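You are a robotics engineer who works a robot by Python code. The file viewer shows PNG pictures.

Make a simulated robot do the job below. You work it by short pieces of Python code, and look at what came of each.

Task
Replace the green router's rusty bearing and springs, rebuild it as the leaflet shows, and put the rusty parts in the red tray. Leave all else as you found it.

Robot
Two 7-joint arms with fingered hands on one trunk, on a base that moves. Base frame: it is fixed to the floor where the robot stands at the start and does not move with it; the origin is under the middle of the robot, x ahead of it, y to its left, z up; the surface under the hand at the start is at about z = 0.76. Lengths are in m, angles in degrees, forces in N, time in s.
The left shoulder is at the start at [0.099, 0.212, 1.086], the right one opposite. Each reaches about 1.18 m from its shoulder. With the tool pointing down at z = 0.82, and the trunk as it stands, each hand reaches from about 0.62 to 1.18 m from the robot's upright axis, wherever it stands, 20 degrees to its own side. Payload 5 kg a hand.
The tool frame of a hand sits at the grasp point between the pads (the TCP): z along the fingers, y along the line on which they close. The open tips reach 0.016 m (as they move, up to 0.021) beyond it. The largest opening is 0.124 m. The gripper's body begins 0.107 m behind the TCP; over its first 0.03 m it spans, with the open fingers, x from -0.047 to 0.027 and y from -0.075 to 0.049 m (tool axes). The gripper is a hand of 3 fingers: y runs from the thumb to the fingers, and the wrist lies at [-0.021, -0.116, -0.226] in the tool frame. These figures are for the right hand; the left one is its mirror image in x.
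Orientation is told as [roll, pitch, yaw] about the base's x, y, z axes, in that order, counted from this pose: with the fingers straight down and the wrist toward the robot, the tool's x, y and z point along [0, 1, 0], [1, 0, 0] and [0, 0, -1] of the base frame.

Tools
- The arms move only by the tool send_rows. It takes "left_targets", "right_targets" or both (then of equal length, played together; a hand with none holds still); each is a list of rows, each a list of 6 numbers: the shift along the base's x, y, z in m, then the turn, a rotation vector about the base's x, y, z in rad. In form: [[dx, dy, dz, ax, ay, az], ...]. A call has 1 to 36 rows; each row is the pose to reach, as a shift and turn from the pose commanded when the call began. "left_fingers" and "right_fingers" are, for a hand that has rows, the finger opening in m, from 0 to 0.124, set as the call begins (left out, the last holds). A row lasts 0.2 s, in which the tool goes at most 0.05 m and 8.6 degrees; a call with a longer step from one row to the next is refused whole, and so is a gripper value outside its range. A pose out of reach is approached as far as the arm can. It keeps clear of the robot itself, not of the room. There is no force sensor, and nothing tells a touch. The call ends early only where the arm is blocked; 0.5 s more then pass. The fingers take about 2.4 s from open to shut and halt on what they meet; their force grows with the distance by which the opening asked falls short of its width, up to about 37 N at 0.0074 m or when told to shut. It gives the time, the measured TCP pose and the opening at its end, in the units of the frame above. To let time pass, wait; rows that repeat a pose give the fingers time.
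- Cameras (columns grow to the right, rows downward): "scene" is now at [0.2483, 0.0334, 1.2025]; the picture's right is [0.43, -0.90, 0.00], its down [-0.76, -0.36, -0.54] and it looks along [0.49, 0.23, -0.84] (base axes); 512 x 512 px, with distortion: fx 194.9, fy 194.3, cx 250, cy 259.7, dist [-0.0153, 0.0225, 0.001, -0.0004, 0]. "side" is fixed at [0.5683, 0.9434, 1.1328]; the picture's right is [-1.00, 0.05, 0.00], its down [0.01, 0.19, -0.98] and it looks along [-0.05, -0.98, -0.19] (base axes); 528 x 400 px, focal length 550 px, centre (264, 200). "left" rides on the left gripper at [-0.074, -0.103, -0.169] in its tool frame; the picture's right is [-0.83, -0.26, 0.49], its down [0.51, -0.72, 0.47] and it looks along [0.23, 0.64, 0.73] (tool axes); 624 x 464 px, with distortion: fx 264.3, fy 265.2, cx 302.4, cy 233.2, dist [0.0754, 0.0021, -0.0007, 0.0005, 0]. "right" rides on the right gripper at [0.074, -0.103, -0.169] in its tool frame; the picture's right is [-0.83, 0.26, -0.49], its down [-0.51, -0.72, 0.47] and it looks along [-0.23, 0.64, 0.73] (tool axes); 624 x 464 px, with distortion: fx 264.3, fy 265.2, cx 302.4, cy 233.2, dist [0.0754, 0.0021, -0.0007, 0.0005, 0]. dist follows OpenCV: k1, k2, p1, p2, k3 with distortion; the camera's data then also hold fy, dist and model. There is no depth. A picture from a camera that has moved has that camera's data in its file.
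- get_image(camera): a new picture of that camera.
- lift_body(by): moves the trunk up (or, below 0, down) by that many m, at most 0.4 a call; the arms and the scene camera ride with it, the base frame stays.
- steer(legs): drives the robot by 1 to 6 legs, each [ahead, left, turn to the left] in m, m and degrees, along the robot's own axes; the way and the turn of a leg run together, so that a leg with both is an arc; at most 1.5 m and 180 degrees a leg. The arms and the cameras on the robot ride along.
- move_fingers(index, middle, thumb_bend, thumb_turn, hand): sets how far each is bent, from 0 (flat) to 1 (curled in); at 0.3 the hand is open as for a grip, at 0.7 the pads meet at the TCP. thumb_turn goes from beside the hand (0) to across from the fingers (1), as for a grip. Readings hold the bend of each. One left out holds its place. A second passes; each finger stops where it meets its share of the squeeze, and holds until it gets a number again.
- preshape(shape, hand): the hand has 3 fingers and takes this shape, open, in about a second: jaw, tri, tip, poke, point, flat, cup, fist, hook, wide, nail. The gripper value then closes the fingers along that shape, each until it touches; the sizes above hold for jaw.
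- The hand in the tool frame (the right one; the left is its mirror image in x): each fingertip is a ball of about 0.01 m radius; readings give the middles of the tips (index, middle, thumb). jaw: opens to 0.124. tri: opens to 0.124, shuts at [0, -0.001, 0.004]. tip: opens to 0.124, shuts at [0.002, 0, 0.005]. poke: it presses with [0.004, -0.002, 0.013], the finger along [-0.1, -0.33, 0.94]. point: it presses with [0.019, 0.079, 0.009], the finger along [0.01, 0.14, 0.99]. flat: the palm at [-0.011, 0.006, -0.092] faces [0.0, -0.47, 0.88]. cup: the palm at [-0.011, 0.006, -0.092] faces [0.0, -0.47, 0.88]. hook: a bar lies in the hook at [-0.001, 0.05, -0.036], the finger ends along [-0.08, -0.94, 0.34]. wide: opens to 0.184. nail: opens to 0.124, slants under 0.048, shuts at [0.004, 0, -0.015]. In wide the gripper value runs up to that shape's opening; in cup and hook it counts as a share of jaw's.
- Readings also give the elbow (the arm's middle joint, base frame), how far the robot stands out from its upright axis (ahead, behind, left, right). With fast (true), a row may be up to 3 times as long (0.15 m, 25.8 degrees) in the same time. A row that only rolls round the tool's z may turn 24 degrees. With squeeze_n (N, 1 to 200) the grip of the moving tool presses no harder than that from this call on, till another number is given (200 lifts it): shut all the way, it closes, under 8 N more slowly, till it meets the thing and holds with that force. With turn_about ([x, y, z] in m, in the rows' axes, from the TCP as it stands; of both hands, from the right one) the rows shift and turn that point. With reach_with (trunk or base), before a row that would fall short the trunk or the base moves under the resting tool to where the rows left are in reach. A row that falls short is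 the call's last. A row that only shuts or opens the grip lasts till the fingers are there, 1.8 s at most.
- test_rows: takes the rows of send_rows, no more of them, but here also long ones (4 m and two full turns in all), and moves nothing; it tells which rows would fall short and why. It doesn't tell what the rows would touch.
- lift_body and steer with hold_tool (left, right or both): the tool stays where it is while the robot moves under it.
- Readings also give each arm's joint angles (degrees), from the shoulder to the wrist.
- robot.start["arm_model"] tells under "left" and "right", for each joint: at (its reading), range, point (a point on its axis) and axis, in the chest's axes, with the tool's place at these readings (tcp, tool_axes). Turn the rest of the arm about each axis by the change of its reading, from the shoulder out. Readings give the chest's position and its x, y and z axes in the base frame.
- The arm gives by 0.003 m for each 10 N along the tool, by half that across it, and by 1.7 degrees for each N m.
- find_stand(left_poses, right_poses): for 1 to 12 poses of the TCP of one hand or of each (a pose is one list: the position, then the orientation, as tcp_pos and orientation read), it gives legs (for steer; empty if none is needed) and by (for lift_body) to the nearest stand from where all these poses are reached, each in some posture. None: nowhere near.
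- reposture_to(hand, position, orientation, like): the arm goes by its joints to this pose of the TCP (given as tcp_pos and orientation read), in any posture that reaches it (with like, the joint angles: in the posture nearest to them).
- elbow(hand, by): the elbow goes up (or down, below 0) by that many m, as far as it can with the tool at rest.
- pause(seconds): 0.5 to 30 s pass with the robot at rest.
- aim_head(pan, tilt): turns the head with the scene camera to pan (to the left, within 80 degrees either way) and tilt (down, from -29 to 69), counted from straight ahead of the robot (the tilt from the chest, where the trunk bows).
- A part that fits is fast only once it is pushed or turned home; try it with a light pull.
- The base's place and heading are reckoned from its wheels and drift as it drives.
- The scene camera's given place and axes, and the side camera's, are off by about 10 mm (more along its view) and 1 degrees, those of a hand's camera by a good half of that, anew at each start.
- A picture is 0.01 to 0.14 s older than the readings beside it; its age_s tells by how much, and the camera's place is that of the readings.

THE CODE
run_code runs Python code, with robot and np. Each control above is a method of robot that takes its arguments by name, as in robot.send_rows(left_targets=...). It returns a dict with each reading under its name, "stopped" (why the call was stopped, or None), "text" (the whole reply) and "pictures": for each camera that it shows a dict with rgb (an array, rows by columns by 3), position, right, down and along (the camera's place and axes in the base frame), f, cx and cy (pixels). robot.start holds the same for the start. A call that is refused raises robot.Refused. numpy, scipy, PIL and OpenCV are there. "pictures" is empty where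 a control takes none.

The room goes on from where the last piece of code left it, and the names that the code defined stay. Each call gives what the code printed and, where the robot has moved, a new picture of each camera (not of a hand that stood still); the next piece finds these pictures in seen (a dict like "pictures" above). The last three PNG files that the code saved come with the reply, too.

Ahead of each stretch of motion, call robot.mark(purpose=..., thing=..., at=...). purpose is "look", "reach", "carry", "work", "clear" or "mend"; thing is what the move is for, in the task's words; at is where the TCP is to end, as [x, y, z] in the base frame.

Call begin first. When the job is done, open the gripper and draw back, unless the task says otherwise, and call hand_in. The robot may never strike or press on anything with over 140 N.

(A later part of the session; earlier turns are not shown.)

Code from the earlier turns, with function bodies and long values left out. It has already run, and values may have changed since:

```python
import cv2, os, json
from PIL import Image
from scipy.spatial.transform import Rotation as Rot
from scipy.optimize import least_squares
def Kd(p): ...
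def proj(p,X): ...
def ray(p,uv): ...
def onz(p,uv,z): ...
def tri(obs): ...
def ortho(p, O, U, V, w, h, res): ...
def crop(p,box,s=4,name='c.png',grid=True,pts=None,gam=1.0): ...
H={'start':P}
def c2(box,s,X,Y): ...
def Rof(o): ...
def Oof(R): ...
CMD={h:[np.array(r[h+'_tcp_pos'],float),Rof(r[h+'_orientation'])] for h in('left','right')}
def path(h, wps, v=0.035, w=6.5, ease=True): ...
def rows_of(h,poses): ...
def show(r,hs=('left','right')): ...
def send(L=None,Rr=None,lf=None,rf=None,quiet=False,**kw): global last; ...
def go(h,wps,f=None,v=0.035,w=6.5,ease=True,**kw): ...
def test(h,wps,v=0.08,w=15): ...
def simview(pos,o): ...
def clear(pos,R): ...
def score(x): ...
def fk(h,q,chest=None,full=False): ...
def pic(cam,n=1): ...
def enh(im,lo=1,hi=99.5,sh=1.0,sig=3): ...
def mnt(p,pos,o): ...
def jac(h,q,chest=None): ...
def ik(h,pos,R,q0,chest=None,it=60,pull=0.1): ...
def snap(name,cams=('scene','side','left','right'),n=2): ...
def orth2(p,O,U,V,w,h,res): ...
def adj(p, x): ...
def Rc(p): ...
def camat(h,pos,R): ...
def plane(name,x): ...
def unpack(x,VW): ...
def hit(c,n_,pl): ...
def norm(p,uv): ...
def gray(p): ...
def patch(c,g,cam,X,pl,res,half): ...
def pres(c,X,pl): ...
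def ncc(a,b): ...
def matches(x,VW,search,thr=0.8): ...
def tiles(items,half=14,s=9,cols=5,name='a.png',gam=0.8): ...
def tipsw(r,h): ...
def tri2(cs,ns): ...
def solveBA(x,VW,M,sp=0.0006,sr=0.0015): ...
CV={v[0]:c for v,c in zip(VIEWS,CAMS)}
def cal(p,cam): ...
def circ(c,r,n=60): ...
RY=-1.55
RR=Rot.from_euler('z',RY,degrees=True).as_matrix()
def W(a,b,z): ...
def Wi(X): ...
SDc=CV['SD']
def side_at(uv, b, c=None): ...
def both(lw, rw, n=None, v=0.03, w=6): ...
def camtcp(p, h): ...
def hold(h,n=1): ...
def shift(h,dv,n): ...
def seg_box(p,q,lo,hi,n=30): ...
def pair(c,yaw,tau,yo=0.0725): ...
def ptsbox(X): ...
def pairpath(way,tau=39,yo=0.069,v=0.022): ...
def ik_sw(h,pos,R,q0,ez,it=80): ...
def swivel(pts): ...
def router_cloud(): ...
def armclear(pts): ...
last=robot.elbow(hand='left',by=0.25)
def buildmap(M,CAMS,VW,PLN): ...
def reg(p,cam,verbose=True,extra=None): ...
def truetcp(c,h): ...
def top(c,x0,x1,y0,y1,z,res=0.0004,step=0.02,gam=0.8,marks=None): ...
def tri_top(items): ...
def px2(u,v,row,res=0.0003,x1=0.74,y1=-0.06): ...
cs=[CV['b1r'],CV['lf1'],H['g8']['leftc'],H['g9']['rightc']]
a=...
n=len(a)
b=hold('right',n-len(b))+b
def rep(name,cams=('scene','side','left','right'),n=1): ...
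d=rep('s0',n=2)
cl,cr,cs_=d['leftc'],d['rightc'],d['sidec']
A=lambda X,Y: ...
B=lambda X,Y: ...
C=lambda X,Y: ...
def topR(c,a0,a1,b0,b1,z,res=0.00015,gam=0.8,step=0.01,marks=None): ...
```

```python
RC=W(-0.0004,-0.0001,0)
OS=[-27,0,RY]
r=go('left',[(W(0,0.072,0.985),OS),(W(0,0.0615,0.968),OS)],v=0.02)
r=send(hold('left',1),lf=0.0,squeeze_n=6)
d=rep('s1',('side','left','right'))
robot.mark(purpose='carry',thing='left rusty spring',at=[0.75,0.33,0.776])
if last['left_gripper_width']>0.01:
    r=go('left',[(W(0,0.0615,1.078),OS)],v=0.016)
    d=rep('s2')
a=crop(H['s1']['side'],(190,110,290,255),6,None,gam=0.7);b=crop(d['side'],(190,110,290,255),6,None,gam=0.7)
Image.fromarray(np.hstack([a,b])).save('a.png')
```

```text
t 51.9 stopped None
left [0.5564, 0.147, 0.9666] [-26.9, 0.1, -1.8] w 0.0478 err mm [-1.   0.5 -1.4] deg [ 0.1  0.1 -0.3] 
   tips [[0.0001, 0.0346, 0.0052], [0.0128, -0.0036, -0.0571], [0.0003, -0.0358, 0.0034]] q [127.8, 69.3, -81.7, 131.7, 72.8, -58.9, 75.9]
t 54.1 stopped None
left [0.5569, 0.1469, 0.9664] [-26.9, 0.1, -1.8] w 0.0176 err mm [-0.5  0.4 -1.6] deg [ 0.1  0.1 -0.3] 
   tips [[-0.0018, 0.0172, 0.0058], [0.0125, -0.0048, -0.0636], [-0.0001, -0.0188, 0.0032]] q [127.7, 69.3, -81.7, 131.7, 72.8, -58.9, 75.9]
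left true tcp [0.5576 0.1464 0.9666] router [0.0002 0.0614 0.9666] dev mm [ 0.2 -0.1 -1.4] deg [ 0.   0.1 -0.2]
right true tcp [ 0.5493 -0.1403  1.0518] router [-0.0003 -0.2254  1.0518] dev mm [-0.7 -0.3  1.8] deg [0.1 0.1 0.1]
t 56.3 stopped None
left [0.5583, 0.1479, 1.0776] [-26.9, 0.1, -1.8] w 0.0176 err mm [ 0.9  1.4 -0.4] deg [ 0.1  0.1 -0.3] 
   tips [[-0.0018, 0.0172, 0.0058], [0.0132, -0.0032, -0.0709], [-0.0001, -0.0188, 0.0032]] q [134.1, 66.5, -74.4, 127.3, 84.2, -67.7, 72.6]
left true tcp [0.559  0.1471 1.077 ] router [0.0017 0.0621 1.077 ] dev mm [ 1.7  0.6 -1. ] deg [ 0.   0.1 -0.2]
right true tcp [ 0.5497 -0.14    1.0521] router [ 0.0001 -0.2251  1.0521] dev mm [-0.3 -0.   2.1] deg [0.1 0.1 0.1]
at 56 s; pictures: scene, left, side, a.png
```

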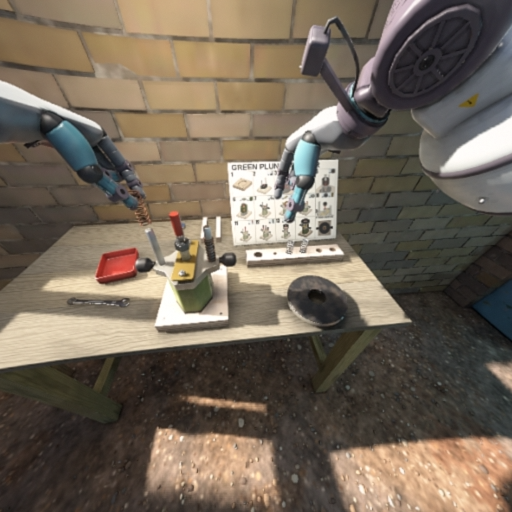

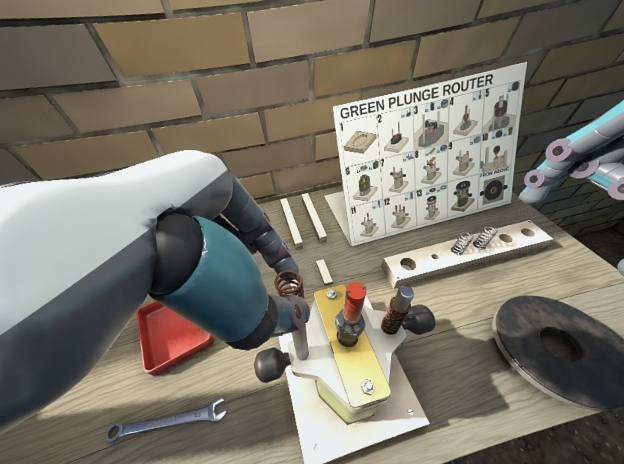

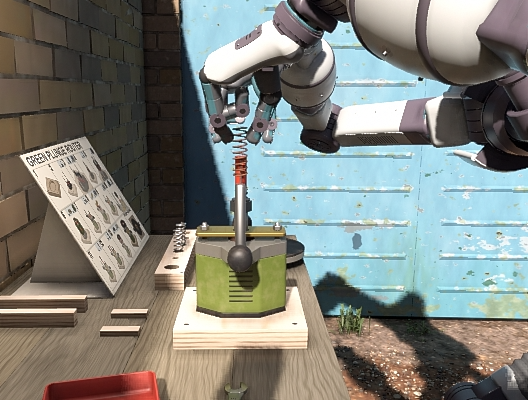

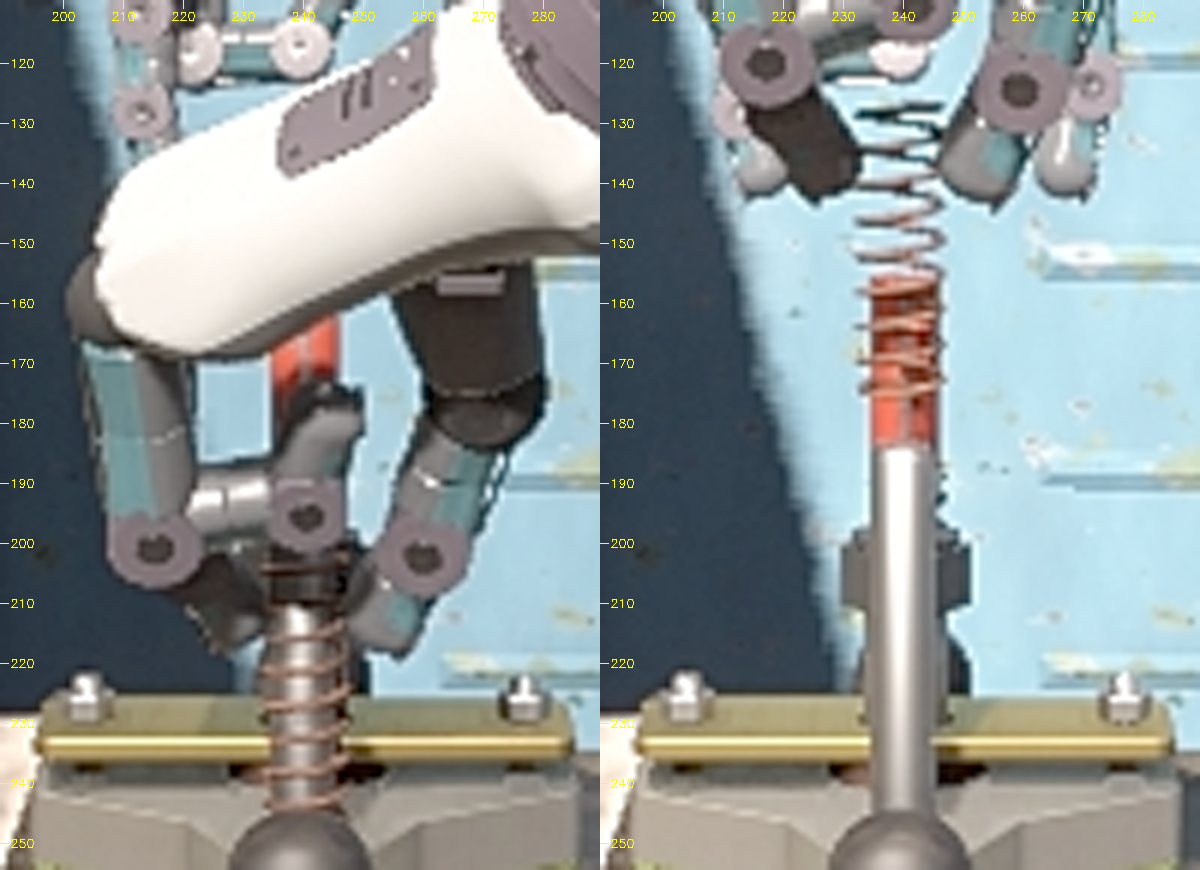

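```python
Image.fromarray(np.hstack([top(c,0.62,0.84,0.26,0.46,0.788,0.0004) for c in(CV['L0'],CV['b1l'],CV['b0l'])])).save('a.png')
for nm,o in [('FR',[(387,226),(368,200),(311,239)]),('FL',[(348.5,257),(334,232),(271,265)]),('NL',[(389,307),(368,268),(301,311)]),('NR',[(435.5,269),(409,236),(342,282)])]:
    print(nm,tri(list(zip((CV['L0'],CV['b0l'],CV['b1l']),o))))
```

```text
FR (array([0.8053, 0.3162, 0.7679]), [array([-0.2, -0. ]), array([0.6, 0.2]), array([-0.4, -0.2])])
FL (array([0.7928, 0.4237, 0.7507]), [array([-0.7,  1.2]), array([-0.2, -1.1]), array([0.9, 0.1])])
NL (array([0.6615, 0.3917, 0.7475]), [array([ 0.5, -1.8]), array([0.8, 0.4]), array([-1.5,  1.1])])
NR (array([0.6812, 0.2886, 0.7554]), [array([-0.5,  0.6]), array([-0.3, -0.7]), array([0.7, 0.2])])
at 56 s; pictures: a.png
```

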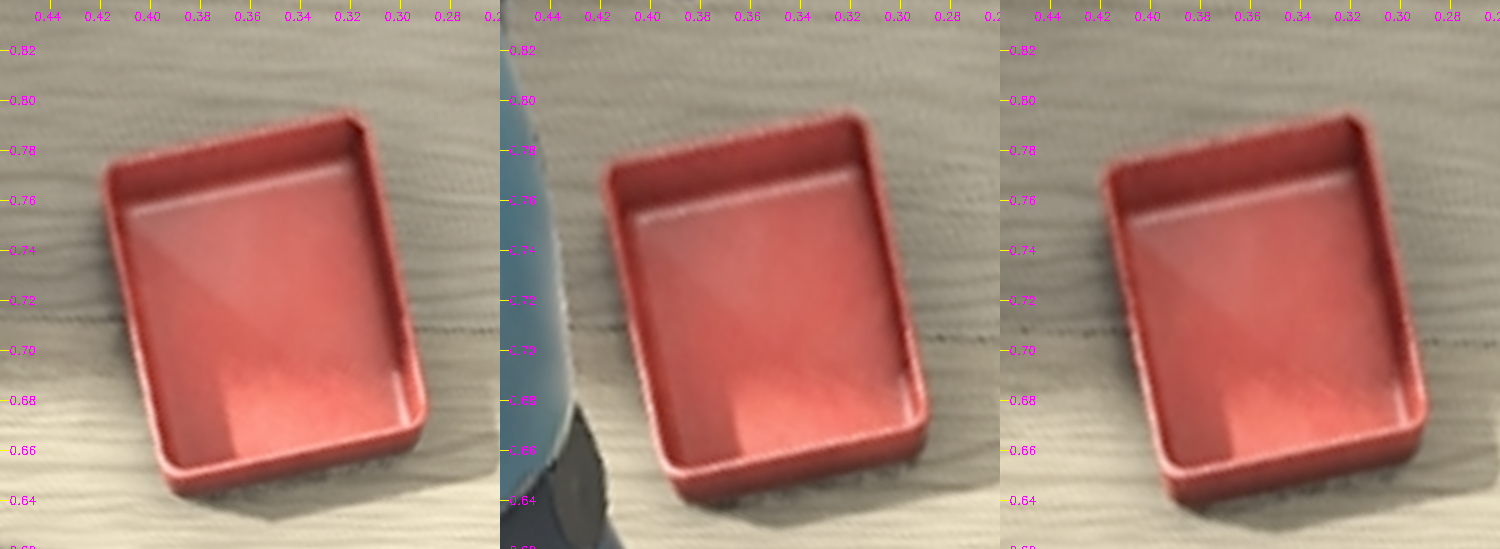

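```python
TC=np.array([0.722,0.3545,0]);TY=11.5;TR=Rot.from_euler('z',TY,degrees=True).as_matrix()
def TW(a,b,z): return TC+TR@np.array([a,b,z])
def lay_poses(xl,By=0.032,Ln=0.0555,roll=18,angs=(45,52,59,66,73)):
    R=Rof([roll,0,TY]);out=[]
    for an in np.radians(angs):
        Q=TW(xl,By-Ln*np.sin(an),0.763+0.011*np.sin(an)+Ln*np.cos(an));out.append((Q-0.0045*R[:,2],R))
    return out
last=robot.preshape(shape='tri',hand='right');print(last['right_fingertips'])
lp=lay_poses(0.025)
a=path('left',[([0.60,0.24,1.07],[-15,0,2]),(lp[0][0]+[-0.01,0,0.10],[12,0,TY]),(lp[0][0]+[0,0,0.012],lp[0][1])],v=0.033)
b=path('right',[([0.553,-0.02,1.09],[5,0,RY]),(W(0,0.004,1.085),[0,0,RY])],v=0.03);b=hold('right',len(a)-len(b))+b
r=send(a,b,rf=0.05)
d=rep('s3')
```

```text
[[0.0121, 0.0692, 0.0046], [-0.012, 0.0678, 0.0051], [0.0007, -0.0722, 0.0019]]
t 60.8 stopped None
left [0.7496, 0.3502, 0.8263] [17.7, 0.2, 11.7] w 0.0162 err mm [ 1.4 -0.8 -0. ] deg [-0.3  0.1  0.2] 
   tips [[-0.0025, 0.0165, 0.0048], [0.0132, -0.0032, -0.0709], [-0.0008, -0.02, 0.0037]] q [124.5, 54.1, -94.1, 100.9, 47.9, -80.4, 58.0]
right [0.5563, 0.0872, 1.0821] [-0.2, -0.1, -1.5] w 0.0506 err mm [ 0.5 -1.8 -2.9] deg [-0.2 -0.1  0. ] 
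   tips [[0.0124, 0.0349, 0.0048], [-0.0116, 0.0337, 0.0055], [-0.0001, -0.0362, 0.0025]] q [143.2, 23.0, -80.6, 114.7, -105.9, 99.7, -89.9]
left true tcp [0.7508 0.3508 0.8252] router [0.1878 0.271  0.8252] dev mm [ 2.6 -0.2 -1.1] deg [-0.2  0.1  0.3]
right true tcp [0.5565 0.0874 1.0832] router [0.0008 0.0025 1.0832] dev mm [ 0.7 -1.6 -1.8] deg [-0.2 -0.  -0. ]
at 61 s; pictures: scene, right, left, side
```

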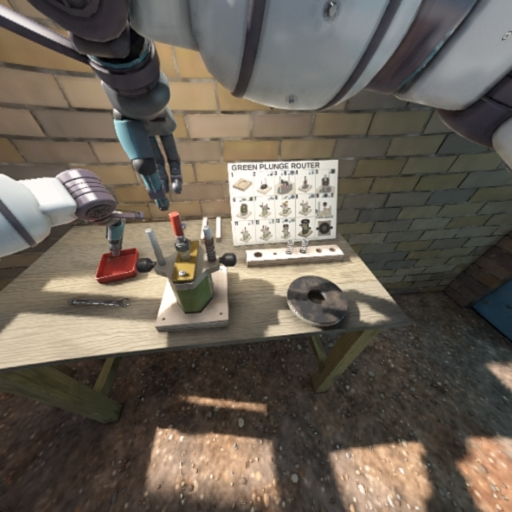

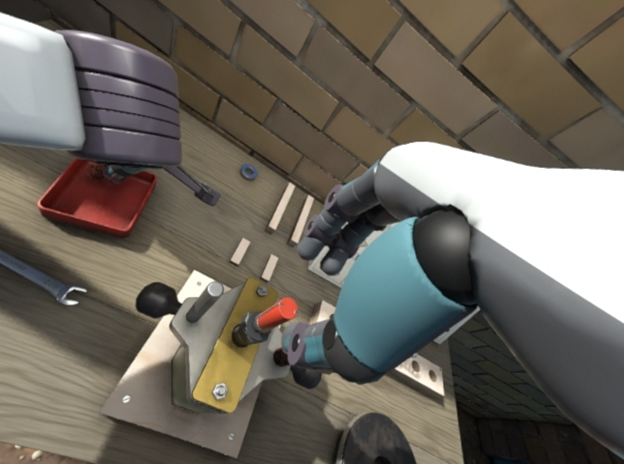

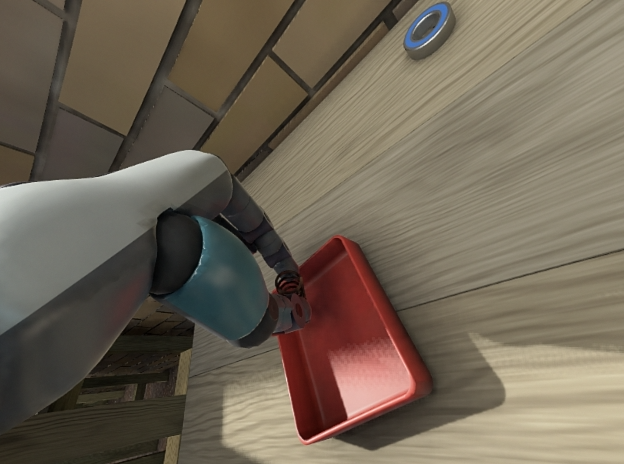

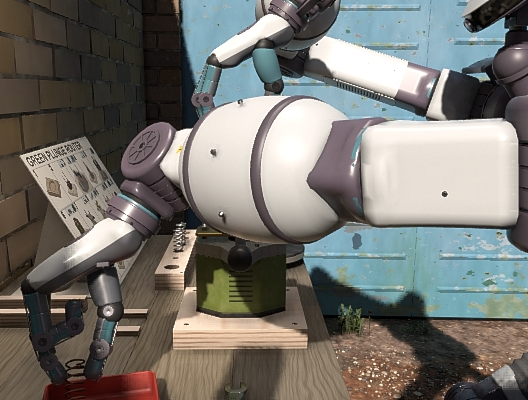

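```python
p1=fk('left',last['left_joint angles'],full=True)[2];print(swivel(p1),armclear(p1),last['left_elbow'])
off=np.array([-0.002,0,0.001])
r=send([(lp[0][0]+off+[0,0,0.005],lp[0][1])]+[(p+off,R) for p,R in lp],squeeze_n=3)
d=rep('s4',('left','side'))
robot.mark(purpose='clear',thing='left rusty spring',at=list(CMD['left'][0]+[0,0,0.08]))
r=send(hold('left',2),lf=0.03)
r=go('left',[(CMD['left'][0]+[0,0,0.04],None),([0.70,0.36,0.93],[0,0,6])],v=0.03)
d=rep('s5',('left','side','right'))
crop(H['s4']['left'],(240,220,440,420),4,'a.png',gam=0.6);
```

```text
92.87292491522436 (np.float64(0.10869288479069497), np.float64(0.2750646876162677)) [0.3207, 0.5796, 1.0838]
t 62.4 stopped None
left [0.7488, 0.3386, 0.7944] [17.7, 0.1, 11.7] w 0.0162 err mm [-0.2  1.1 -0.6] deg [-0.3  0.   0.2] 
   tips [[-0.0017, 0.018, 0.006], [0.0124, -0.0037, -0.0647], [-0.0008, -0.0209, 0.0025]] q [121.8, 52.9, -94.3, 100.7, 45.6, -79.7, 60.3]
left true tcp [0.7502 0.3383 0.7935] router [0.1876 0.2585 0.7935] dev mm [ 1.2  0.8 -1.5] deg [-0.2  0.1  0.2]
t 64.0 stopped None
left [0.7488, 0.3385, 0.7948] [17.7, 0.1, 11.7] w 0.0289 err mm [-0.2  1.  -0.2] deg [-0.3  0.   0.2] 
   tips [[-0.0021, 0.0247, 0.0067], [0.0123, -0.004, -0.0578], [0.0005, -0.0263, 0.0041]] q [121.8, 52.9, -94.3, 100.7, 45.6, -79.7, 60.3]
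t 65.8 stopped None
left [0.7005, 0.3609, 0.9302] [0.1, -0.1, 5.8] w 0.0288 err mm [0.5 0.9 0.2] deg [ 0.1 -0.1 -0.2] 
   tips [[-0.0021, 0.0247, 0.0067], [0.0121, -0.0032, -0.057], [0.0005, -0.0263, 0.0041]] q [126.6, 66.7, -84.1, 108.4, 64.4, -71.7, 50.8]
left true tcp [0.7012 0.3591 0.929 ] router [0.138  0.2779 0.929 ] dev mm [ 1.2 -0.9 -1. ] deg [ 0.3 -0.1 -0.1]
right true tcp [0.5564 0.0872 1.0831] router [0.0006 0.0022 1.0831] dev mm [ 0.6 -1.8 -1.9] deg [-0.  -0.1  0. ]
at 66 s; pictures: scene, left, side, a.png
```

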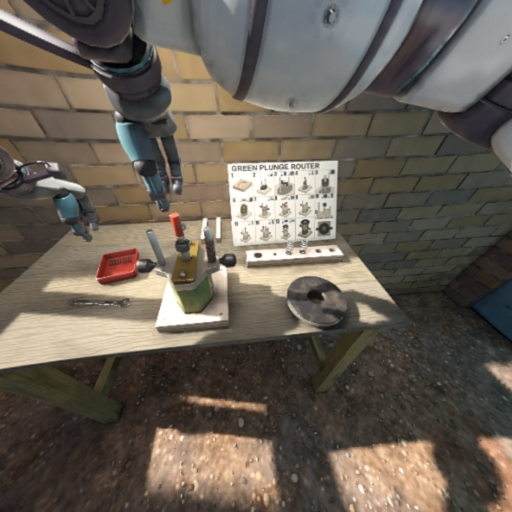

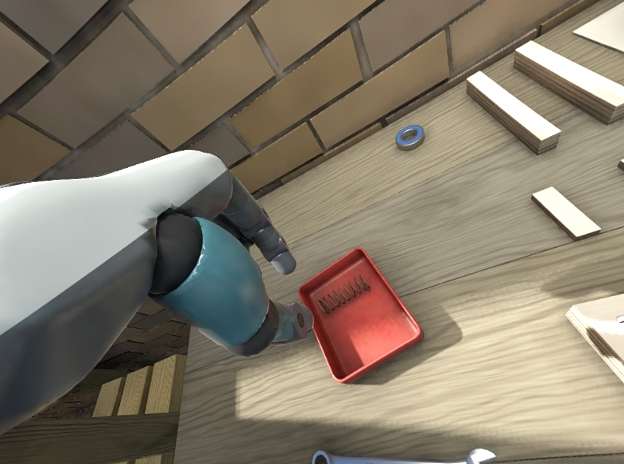

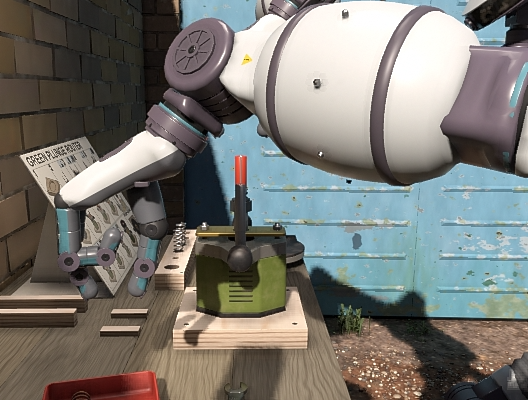

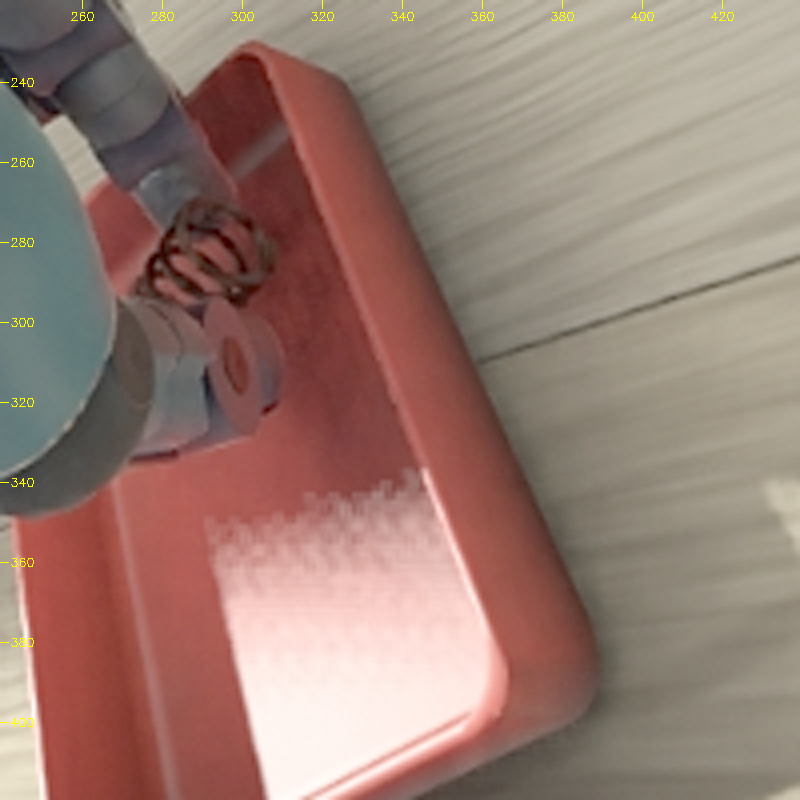

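```python
robot.mark(purpose='reach',thing='bit',at=list(W(-0.002,0,1.025)))
O0=[0,0,RY]
a=path('left',[([0.64,0.34,1.03],[-12,0,2]),([0.575,0.30,1.07],[-25,0,RY])],v=0.028)
b=path('right',[(W(-0.0025,0.0012,1.026),O0)],v=0.014)
r=send(a,b)
d=rep('t0',('right',))
r=send(Rr=hold('right',1),rf=0.0,squeeze_n=15)
d=rep('t1')
robot.mark(purpose='carry',thing='bit',at=[0.6875,-0.178,0.84])
r=send(Rr=shift('right',[0,0,0.010],4))
d=rep('t2')
a=crop(H['t1']['side'],(190,110,290,255),6,None,gam=0.7);b=crop(d['side'],(190,110,290,255),6,None,gam=0.7)
Image.fromarray(np.hstack([a,b])).save('a.png')
```

```text
t 68.2 stopped None
left [0.575, 0.2996, 1.0709] [-25.1, 0.0, -1.3] w 0.0288 err mm [ 0.  -0.4  0.9] deg [-0.1  0.   0.2] 
   tips [[-0.0021, 0.0247, 0.0067], [0.0121, -0.0032, -0.057], [0.0005, -0.0263, 0.0041]] q [130.9, 79.3, -73.4, 119.8, 93.0, -65.4, 50.5]
right [0.5543, 0.0855, 1.0248] [-0.2, -0.1, -1.5] w 0.0506 err mm [ 1.1 -0.8 -1.2] deg [-0.2 -0.1  0. ] 
   tips [[0.0124, 0.0349, 0.0048], [-0.0116, 0.0337, 0.0055], [-0.0001, -0.0362, 0.0025]] q [139.1, 23.7, -83.8, 118.3, -110.6, 97.8, -86.7]
right true tcp [0.5537 0.0857 1.0255] router [-0.002   0.0006  1.0255] dev mm [ 0.4 -0.6 -0.5] deg [-0.  -0.   0.1]
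t 70.6 stopped None
right [0.5544, 0.0855, 1.0245] [-0.2, -0.1, -1.5] w 0.0112 err mm [ 1.2 -0.8 -1.5] deg [-0.2 -0.1  0. ] 
   tips [[0.0124, 0.0137, 0.005], [-0.0121, 0.0141, 0.0041], [0.0001, -0.0164, 0.0026]] q [139.1, 23.7, -83.8, 118.3, -110.6, 97.8, -86.7]
left true tcp [0.5761 0.2989 1.0702] router [0.0147 0.2144 1.0702] dev mm [ 1.1 -1.1  0.2] deg [-0.1  0.   0.2]
right true tcp [0.5534 0.0857 1.0254] router [-0.0023  0.0006  1.0254] dev mm [ 0.2 -0.6 -0.6] deg [-0.1 -0.   0.1]
t 71.9 stopped None
right [0.5537, 0.0861, 1.0336] [-0.1, -0.1, -1.5] w 0.0079 err mm [ 0.5 -0.2 -2.4] deg [-0.1 -0.1  0. ] 
   tips [[0.0122, 0.0122, 0.0053], [-0.0132, 0.0128, 0.005], [-0.0006, -0.0158, 0.0029]] q [139.7, 23.6, -83.2, 118.0, -109.9, 98.2, -87.0]
left true tcp [0.5763 0.2989 1.0703] router [0.0148 0.2144 1.0703] dev mm [ 1.3 -1.1  0.3] deg [-0.1  0.   0.2]
right true tcp [0.5531 0.0861 1.0343] router [-0.0027  0.001   1.0343] dev mm [-0.2 -0.2 -1.7] deg [-0.  -0.1  0. ]
at 72 s; pictures: scene, right, left, side, a.png
```

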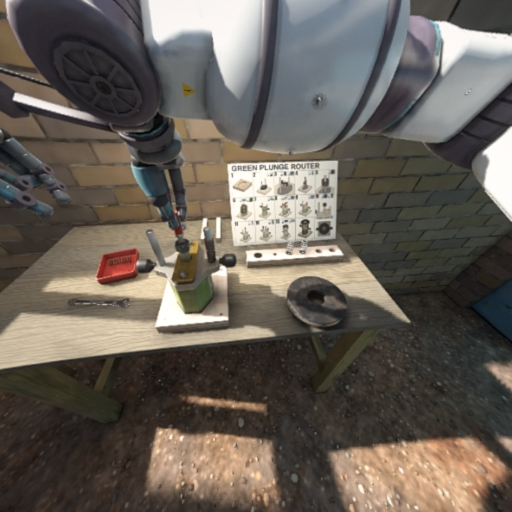

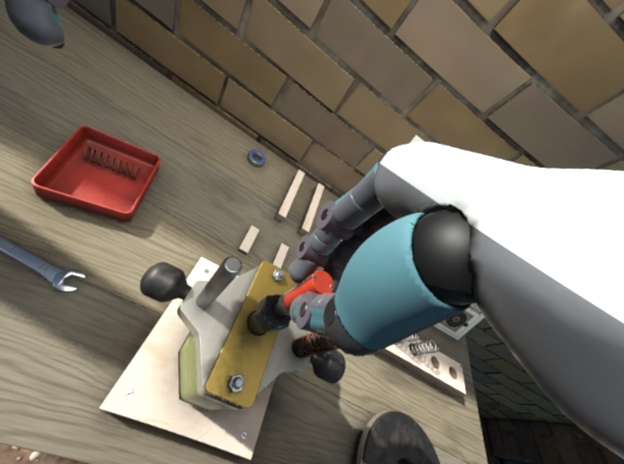

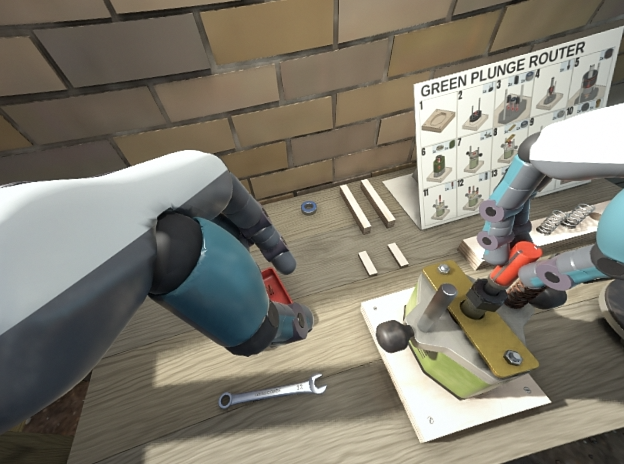

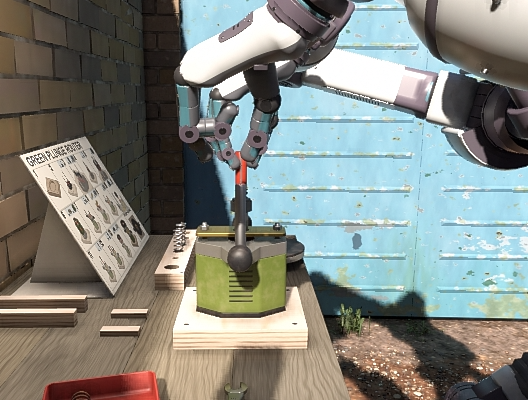

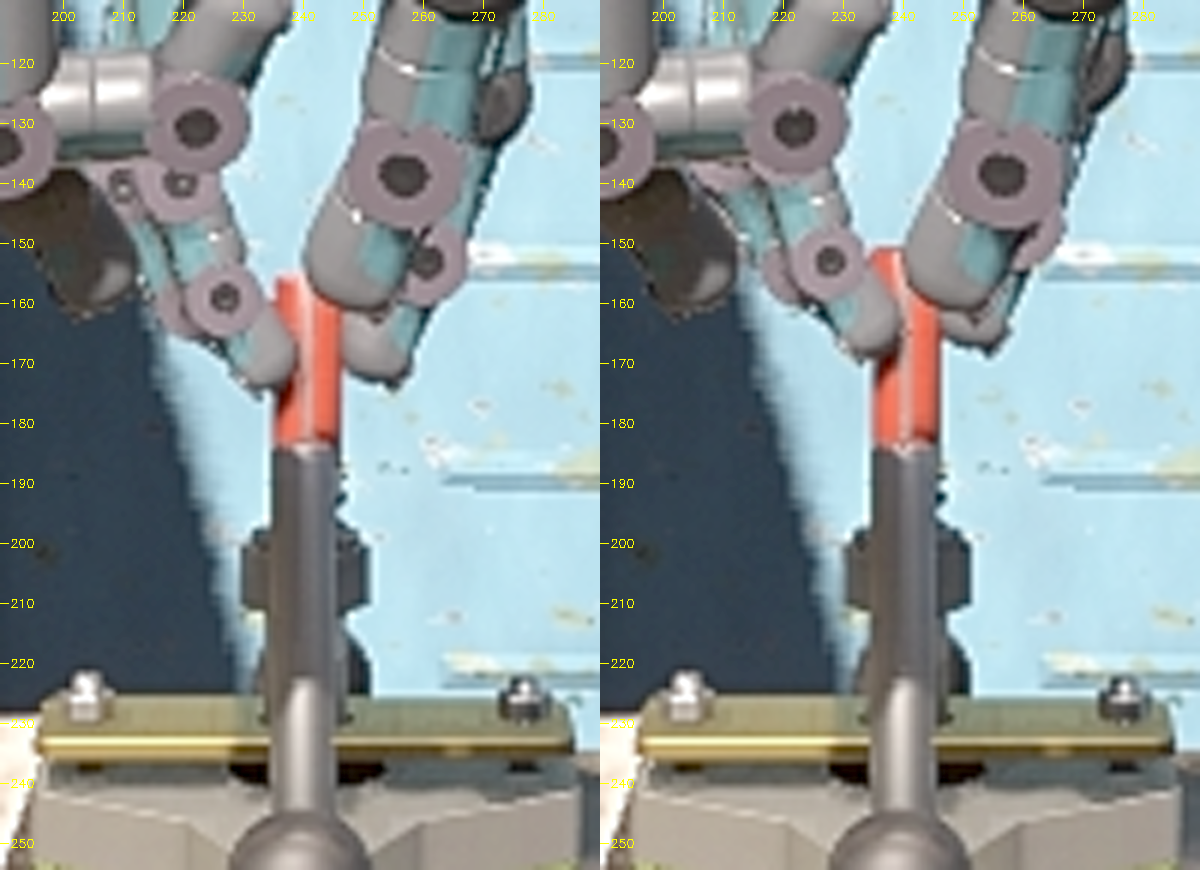

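```python
r=send(Rr=shift('right',[0,0,0.055],8),squeeze_n=10)
d=rep('t3',n=2)
crop(d['side'],(190,100,290,235),8,'a.png',gam=0.7);crop(d['left'],(450,190,590,340),8,'b.png',gam=0.6);crop(d['right'],(220,240,360,370),8,'c.png',gam=0.6);
```

```text
t 74.0 stopped None
right [0.5511, 0.0878, 1.0898] [-0.1, 0.0, -1.5] w 0.0078 err mm [-2.1  1.5 -1.2] deg [-0.1  0.   0. ] 
   tips [[0.0127, 0.0117, 0.0047], [-0.0119, 0.0129, 0.0052], [-0.0006, -0.0158, 0.0029]] q [143.0, 22.9, -79.8, 115.0, -105.5, 100.4, -89.8]
left true tcp [0.576  0.2992 1.0702] router [0.0145 0.2146 1.0702] dev mm [ 1.  -0.8  0.2] deg [-0.1 -0.   0.2]
right true tcp [0.5517 0.0876 1.0899] router [-0.0041  0.0025  1.0899] dev mm [-1.6  1.3 -1.1] deg [-0. -0.  0.]
at 74 s; pictures: scene, right, side, a.png, b.png, c.png
```

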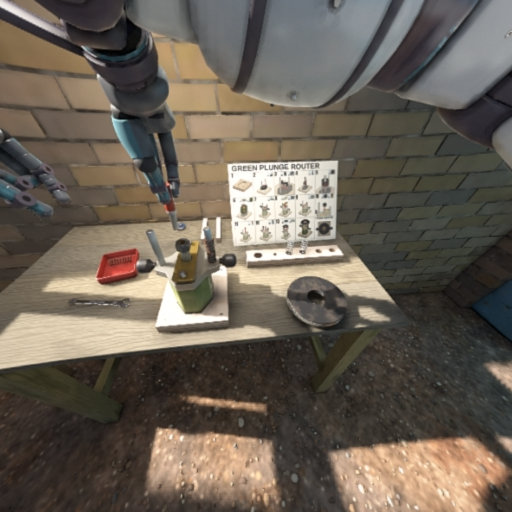

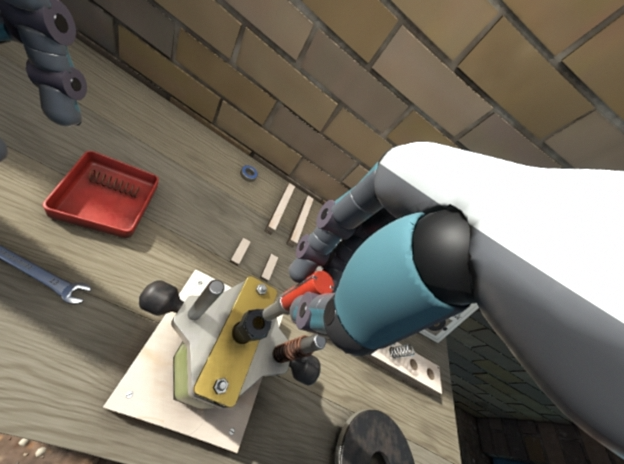

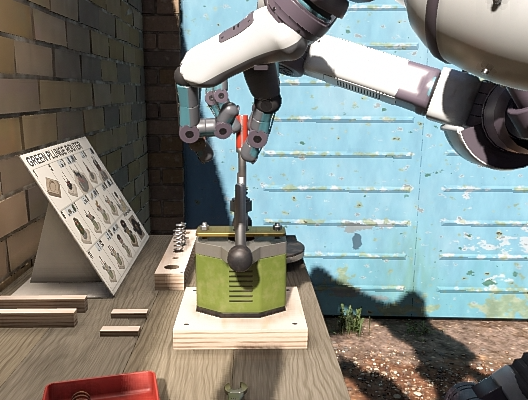

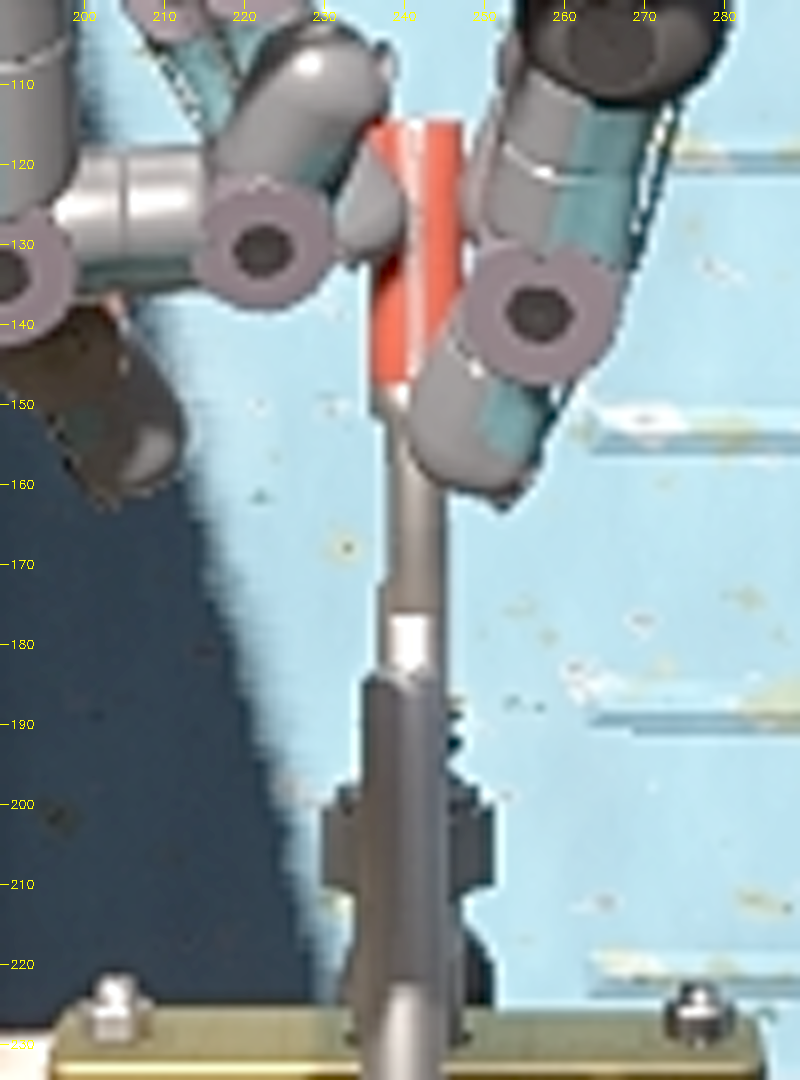

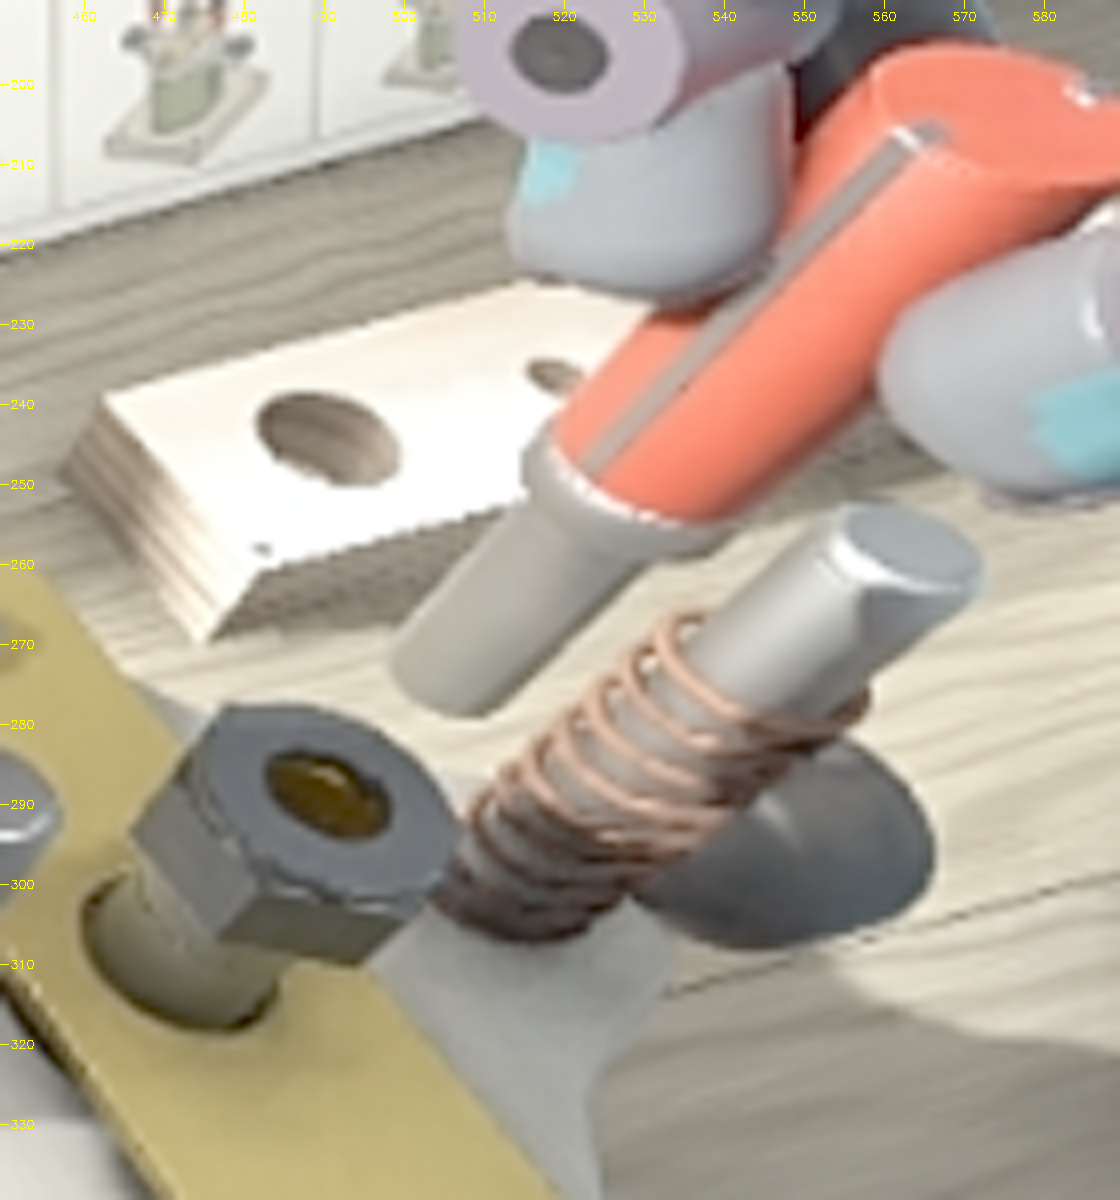

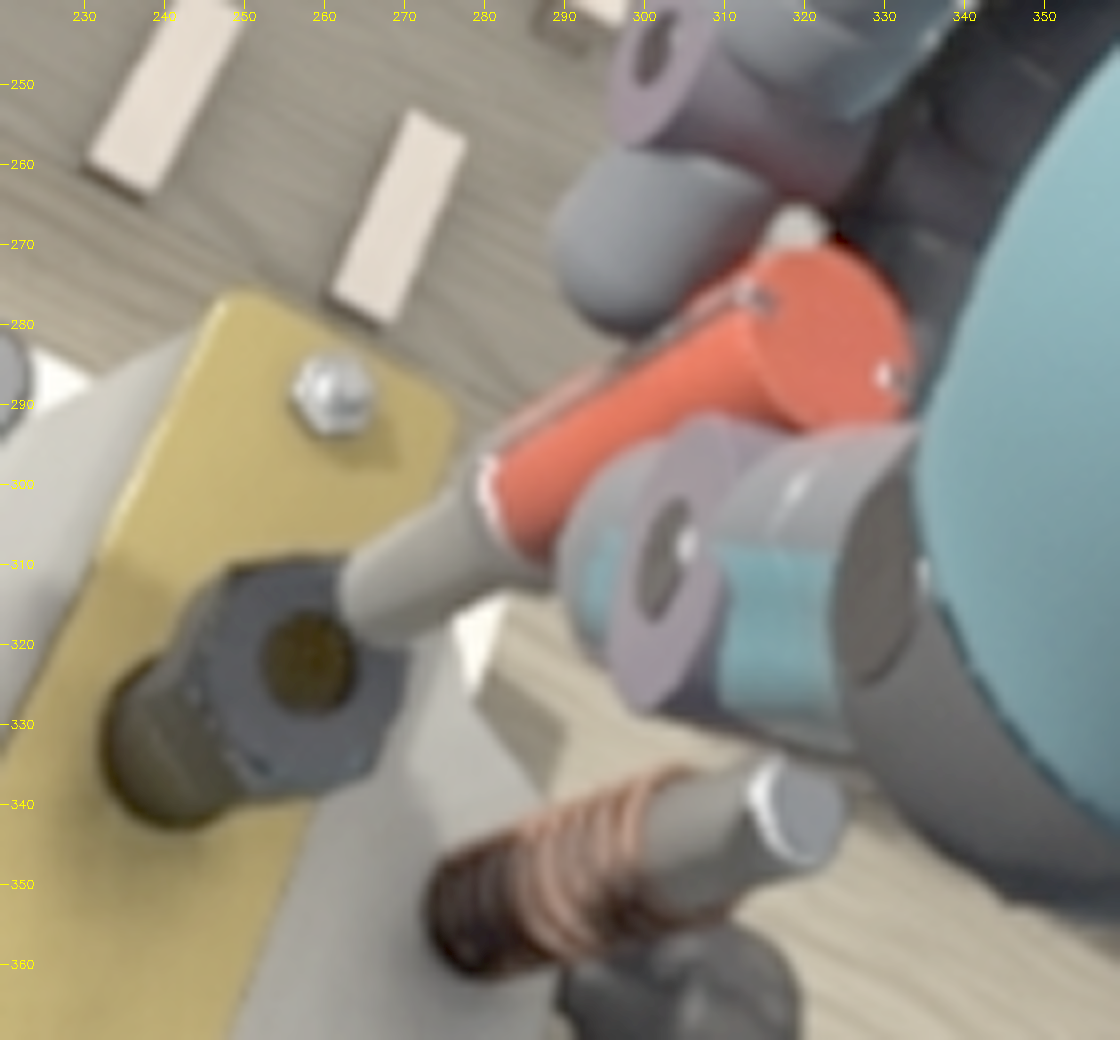

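```python
from scipy.spatial import ConvexHull
from scipy.ndimage import map_coordinates
def ring(c,ax,r,n=48,ph=0):
    ax=np.array(ax,float)/np.linalg.norm(ax);u=np.cross([0,1.,0],ax);u/=np.linalg.norm(u);v=np.cross(ax,u);a=np.linspace(0,2*np.pi,n,endpoint=False)+ph
    return np.array(c)+r*(np.cos(a)[:,None]*u+np.sin(a)[:,None]*v)
def silh(c,X,step=1.5):
    m=proj(c,X);hv=ConvexHull(m).vertices;out=[]
    for i,j in zip(hv,np.roll(hv,-1)):
        L=np.linalg.norm(m[j]-m[i]);n=max(1,int(L/step));t=(m[j]-m[i])/L
        for s in (np.arange(n)+.5)/n: out.append((i,j,s,t[1],-t[0]))
    return np.array(out)
def fitsil(model,x0,obs,sig,iters=(3,2,1.5,1.2),minc=5,verbose=True):
    # obs: (camera, index of body, box or None)
    x=np.array(x0,float);sig=np.array(sig,float)
    for rad in iters:
        B=model(x);E=[]
        for c,bi,box in obs:
            S=silh(c,B[bi]);m=proj(c,B[bi]);i=S[:,0].astype(int);j=S[:,1].astype(int);p=m[i]*(1-S[:,2:3])+m[j]*S[:,2:3];n=S[:,3:5]
            ok=np.ones(len(p),bool) if box is None else (box(p) if callable(box) else (p[:,0]>box[0])&(p[:,1]>box[1])&(p[:,0]<box[2])&(p[:,1]<box[3]))
            ts=np.arange(-rad-1,rad+1.01,0.25);q=p[:,None]+ts[None,:,None]*n[:,None]
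            im=cv2.GaussianBlur(c['rgb'].astype(np.float32),(0,0),0.6)
            v=np.stack([map_coordinates(im[...,k],[q[...,1],q[...,0]],order=3,mode='nearest') for k in range(3)],-1)
            g=np.linalg.norm(v[:,4:]-v[:,:-4],axis=2);k=g.argmax(1);ok&=(k>0)&(k<g.shape[1]-1)&(g.max(1)>minc)
            kk=np.clip(k,1,g.shape[1]-2);ar=np.arange(len(k));a,b,cc=g[ar,kk-1],g[ar,kk],g[ar,kk+1];t=ts[kk+2]+0.25*0.5*(a-cc)/(a-2*b+cc-1e-9)
            E.append((c,bi,i[ok],j[ok],S[ok,2:3],n[ok],(p+t[:,None]*n)[ok]))
        def f(y):
            B=model(y);o=[]
            for c,bi,i,j,s,n,e in E:
                m=proj(c,B[bi]);o.append(np.sum((m[i]*(1-s)+m[j]*s-e)*n,1)/0.35)
            return np.concatenate(o+[(y-x0)/sig])
        sol=least_squares(f,x,x_scale=sig,loss='cauchy');x=sol.x
    if verbose: print('fit n',[len(e[2]) for e in E],'med px',(np.median(np.abs(sol.fun[:-len(x)]))*0.35).round(2))
    return x
def silpts(c,B):
    o=[]
    for X in B:
        S=silh(c,X,2.5);m=proj(c,X);o.append(m[S[:,0].astype(int)]*(1-S[:,2:3])+m[S[:,1].astype(int)]*S[:,2:3])
    return np.vstack(o)
def view(cs,B,name='a.png',s=7,pad=15,gam=0.65,size=None):
    T=[]
    for c in cs:
        p=silpts(c,B);lo=np.maximum(p.min(0)-pad,0).astype(int);hi=np.minimum(p.max(0)+pad,c['rgb'].shape[1::-1]).astype(int)
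        ss=s if size is None else max(2,int(size/max(hi-lo)))
        T.append(crop(c,(*lo,*hi),ss,None,pts=p,gam=gam))
    h=max(t.shape[0] for t in T);Image.fromarray(np.hstack([np.pad(t,((0,h-t.shape[0]),(0,4),(0,0))) for t in T])).save(name)
def bitmodel(x):
    T=x[:3];ax=np.array([x[3],x[4],1.]);ax/=np.linalg.norm(ax);L=x[5] if len(x)>5 else BITL
    return [np.vstack([ring(T-ax*L,ax,0.006),ring(T-ax*0.056,ax,0.006)]),np.vstack([ring(T,ax,0.009),ring(T-ax*0.055,ax,0.009)]),ring(T,ax,0.009)]
cl,cr,cs_=d['leftc'],d['rightc'],d['sidec']
T0,e=tri([(cl,(574.5,203.5)),(cr,(323,282)),(cs_,(241.3,114.6))]);print(T0,e)
B0,e=tri([(cl,(505.5,273.5)),(cr,(267.5,314.5))]);print(B0,e)
ax=(T0-B0);x0=np.r_[T0,ax[0]/ax[2],ax[1]/ax[2],np.linalg.norm(ax)]
xb=fitsil(bitmodel,x0,[(cl,0,lambda p:p[:,1]>258),(cr,0,(255,295,280,325)),(cs_,0,(230,162,250,182)),(cl,2,None),(cr,2,(300,260,333,290)),(cs_,1,(230,110,250,146)),(cl,1,(515,230,560,255))],[.002]*3+[.03,.03,.003])
print(x0,xb);BITL=xb[5]
view([cl,cr,cs_],bitmodel(xb),size=560)
p,R=d['rightt'];ax=np.array([xb[3],xb[4],1]);ax/=np.linalg.norm(ax)
print('tip in tool',R.T@(xb[:3]-ax*BITL-p),'top in tool',R.T@(xb[:3]-p),'axis',R.T@ax)
```

```text
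[0.5543 0.0873 1.102 ] [array([ 0.7, -0.1]), array([-0.3, -0.1]), array([-0.1,  0.1])]
[0.5531 0.0896 1.0092] [array([0.2, 0.4]), array([ 0.2, -0.4])]
fit n [52, 42, 40, 42, 26, 54, 34] med px 0.24
[ 0.5543  0.0873  1.102   0.0132 -0.0251  0.0928] [ 0.5546  0.0866  1.1016  0.0102 -0.0271  0.0942]
tip in tool [0.0016 0.0019 0.0824] top in tool [-0.001   0.003  -0.0117] axis [-0.0269  0.0114 -0.9996]
at 74 s; pictures: a.png
```

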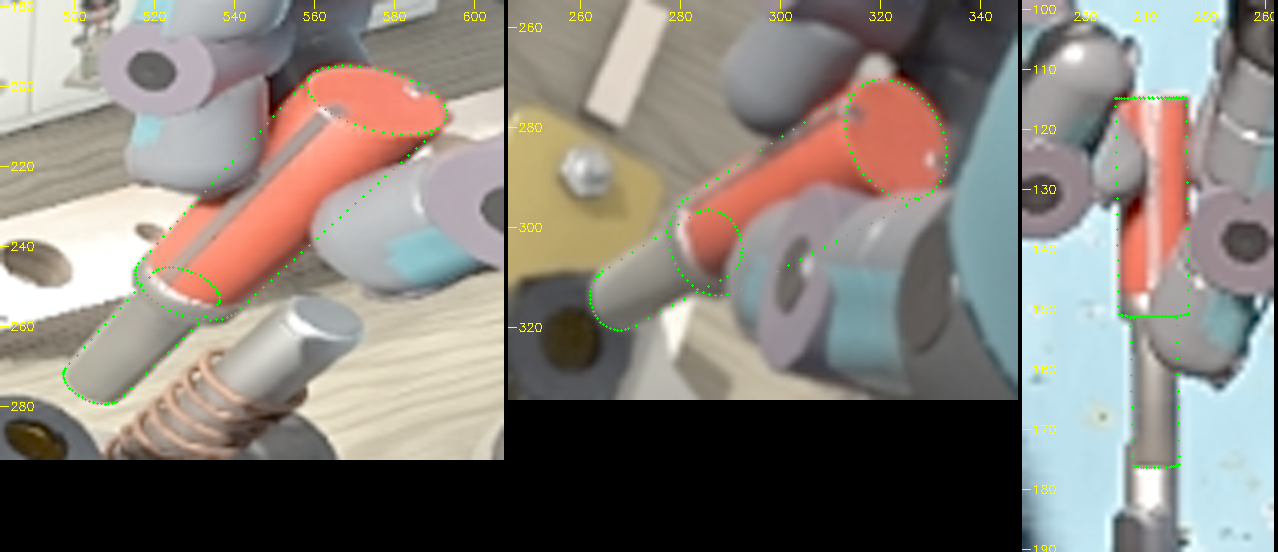

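```python
def align(R,a_tool,a_world=(0,0,1.)):
    v=R@a_tool;v=v/np.linalg.norm(v);w=np.array(a_world,float);c=np.cross(v,w);s=np.linalg.norm(c)
    return (Rot.from_rotvec(c/s*np.arctan2(s,v@w)).as_matrix() if s>1e-9 else np.eye(3))@R
BT=R.T@(xb[:3]-ax*BITL-p);BA=R.T@ax
HS=np.array([0.6895,-0.1779,0.7945])
Rb=align(Rof(O0),BA)
tgt=HS+[0,0,0.006]-Rb@BT
robot.mark(purpose='carry',thing='bit',at=list(tgt-[0,0,0.035]))
b=path('right',[([0.60,0.03,1.11],None),([0.675,-0.15,1.02],Rb),(tgt+[0,0,0.03],Rb),(tgt,Rb,0.015)],v=0.035)
a=path('left',[(W(0,0.05,1.07),OS),(W(0,-0.035,1.045),OS)],v=0.032);a=hold('left',len(b)-len(a))+a
r=send(a,b,lf=0.05)
d=rep('t4',n=2)
def tipnow(d,h,T): p,R=d[h+'t'];return p+R@T
print('tip',tipnow(d,'right',BT),tipnow(d,'right',BT)-HS)
p,R=d['rightt'];B=bitmodel(np.r_[p+R@(BT+BA*BITL),(R@BA)[:2]/(R@BA)[2]])
view([d['rightc'],d['leftc'],d['sidec']],[B[0],circ(HS,0.0065)],size=480)
```

```text
t 77.6 stopped None
left [0.5539, 0.0488, 1.0456] [-27.1, 0.0, -1.5] w 0.045 err mm [-0.9 -1.2  0.6] deg [-0.1  0.   0. ] 
   tips [[0.0003, 0.0341, 0.0061], [0.0121, -0.0032, -0.057], [-0.0002, -0.0349, 0.0034]] q [136.0, 55.6, -79.9, 129.8, 74.7, -68.0, 87.4]
right [0.6853, -0.1777, 0.8805] [-1.4, -0.6, -1.3] w 0.0078 err mm [-1.4 -0.5 -2.4] deg [0.1 0.  0.2] 
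   tips [[0.0127, 0.0117, 0.0047], [-0.0119, 0.0129, 0.0052], [-0.0006, -0.0158, 0.0029]] q [127.3, 51.6, -89.4, 114.5, -123.6, 76.5, -112.5]
left true tcp [0.5552 0.0472 1.0449] router [ 0.0005 -0.0378  1.0449] dev mm [ 0.4 -2.8 -0.1] deg [-0.1 -0.1  0. ]
right true tcp [ 0.6871 -0.1764  0.8821] router [ 0.1384 -0.2578  0.8821] dev mm [ 0.4  0.7 -0.8] deg [0.1 0.  0.1]
tip [ 0.6898 -0.177   0.7997] [0.0003 0.0009 0.0052]
at 78 s; pictures: scene, right, left, side, a.png
```

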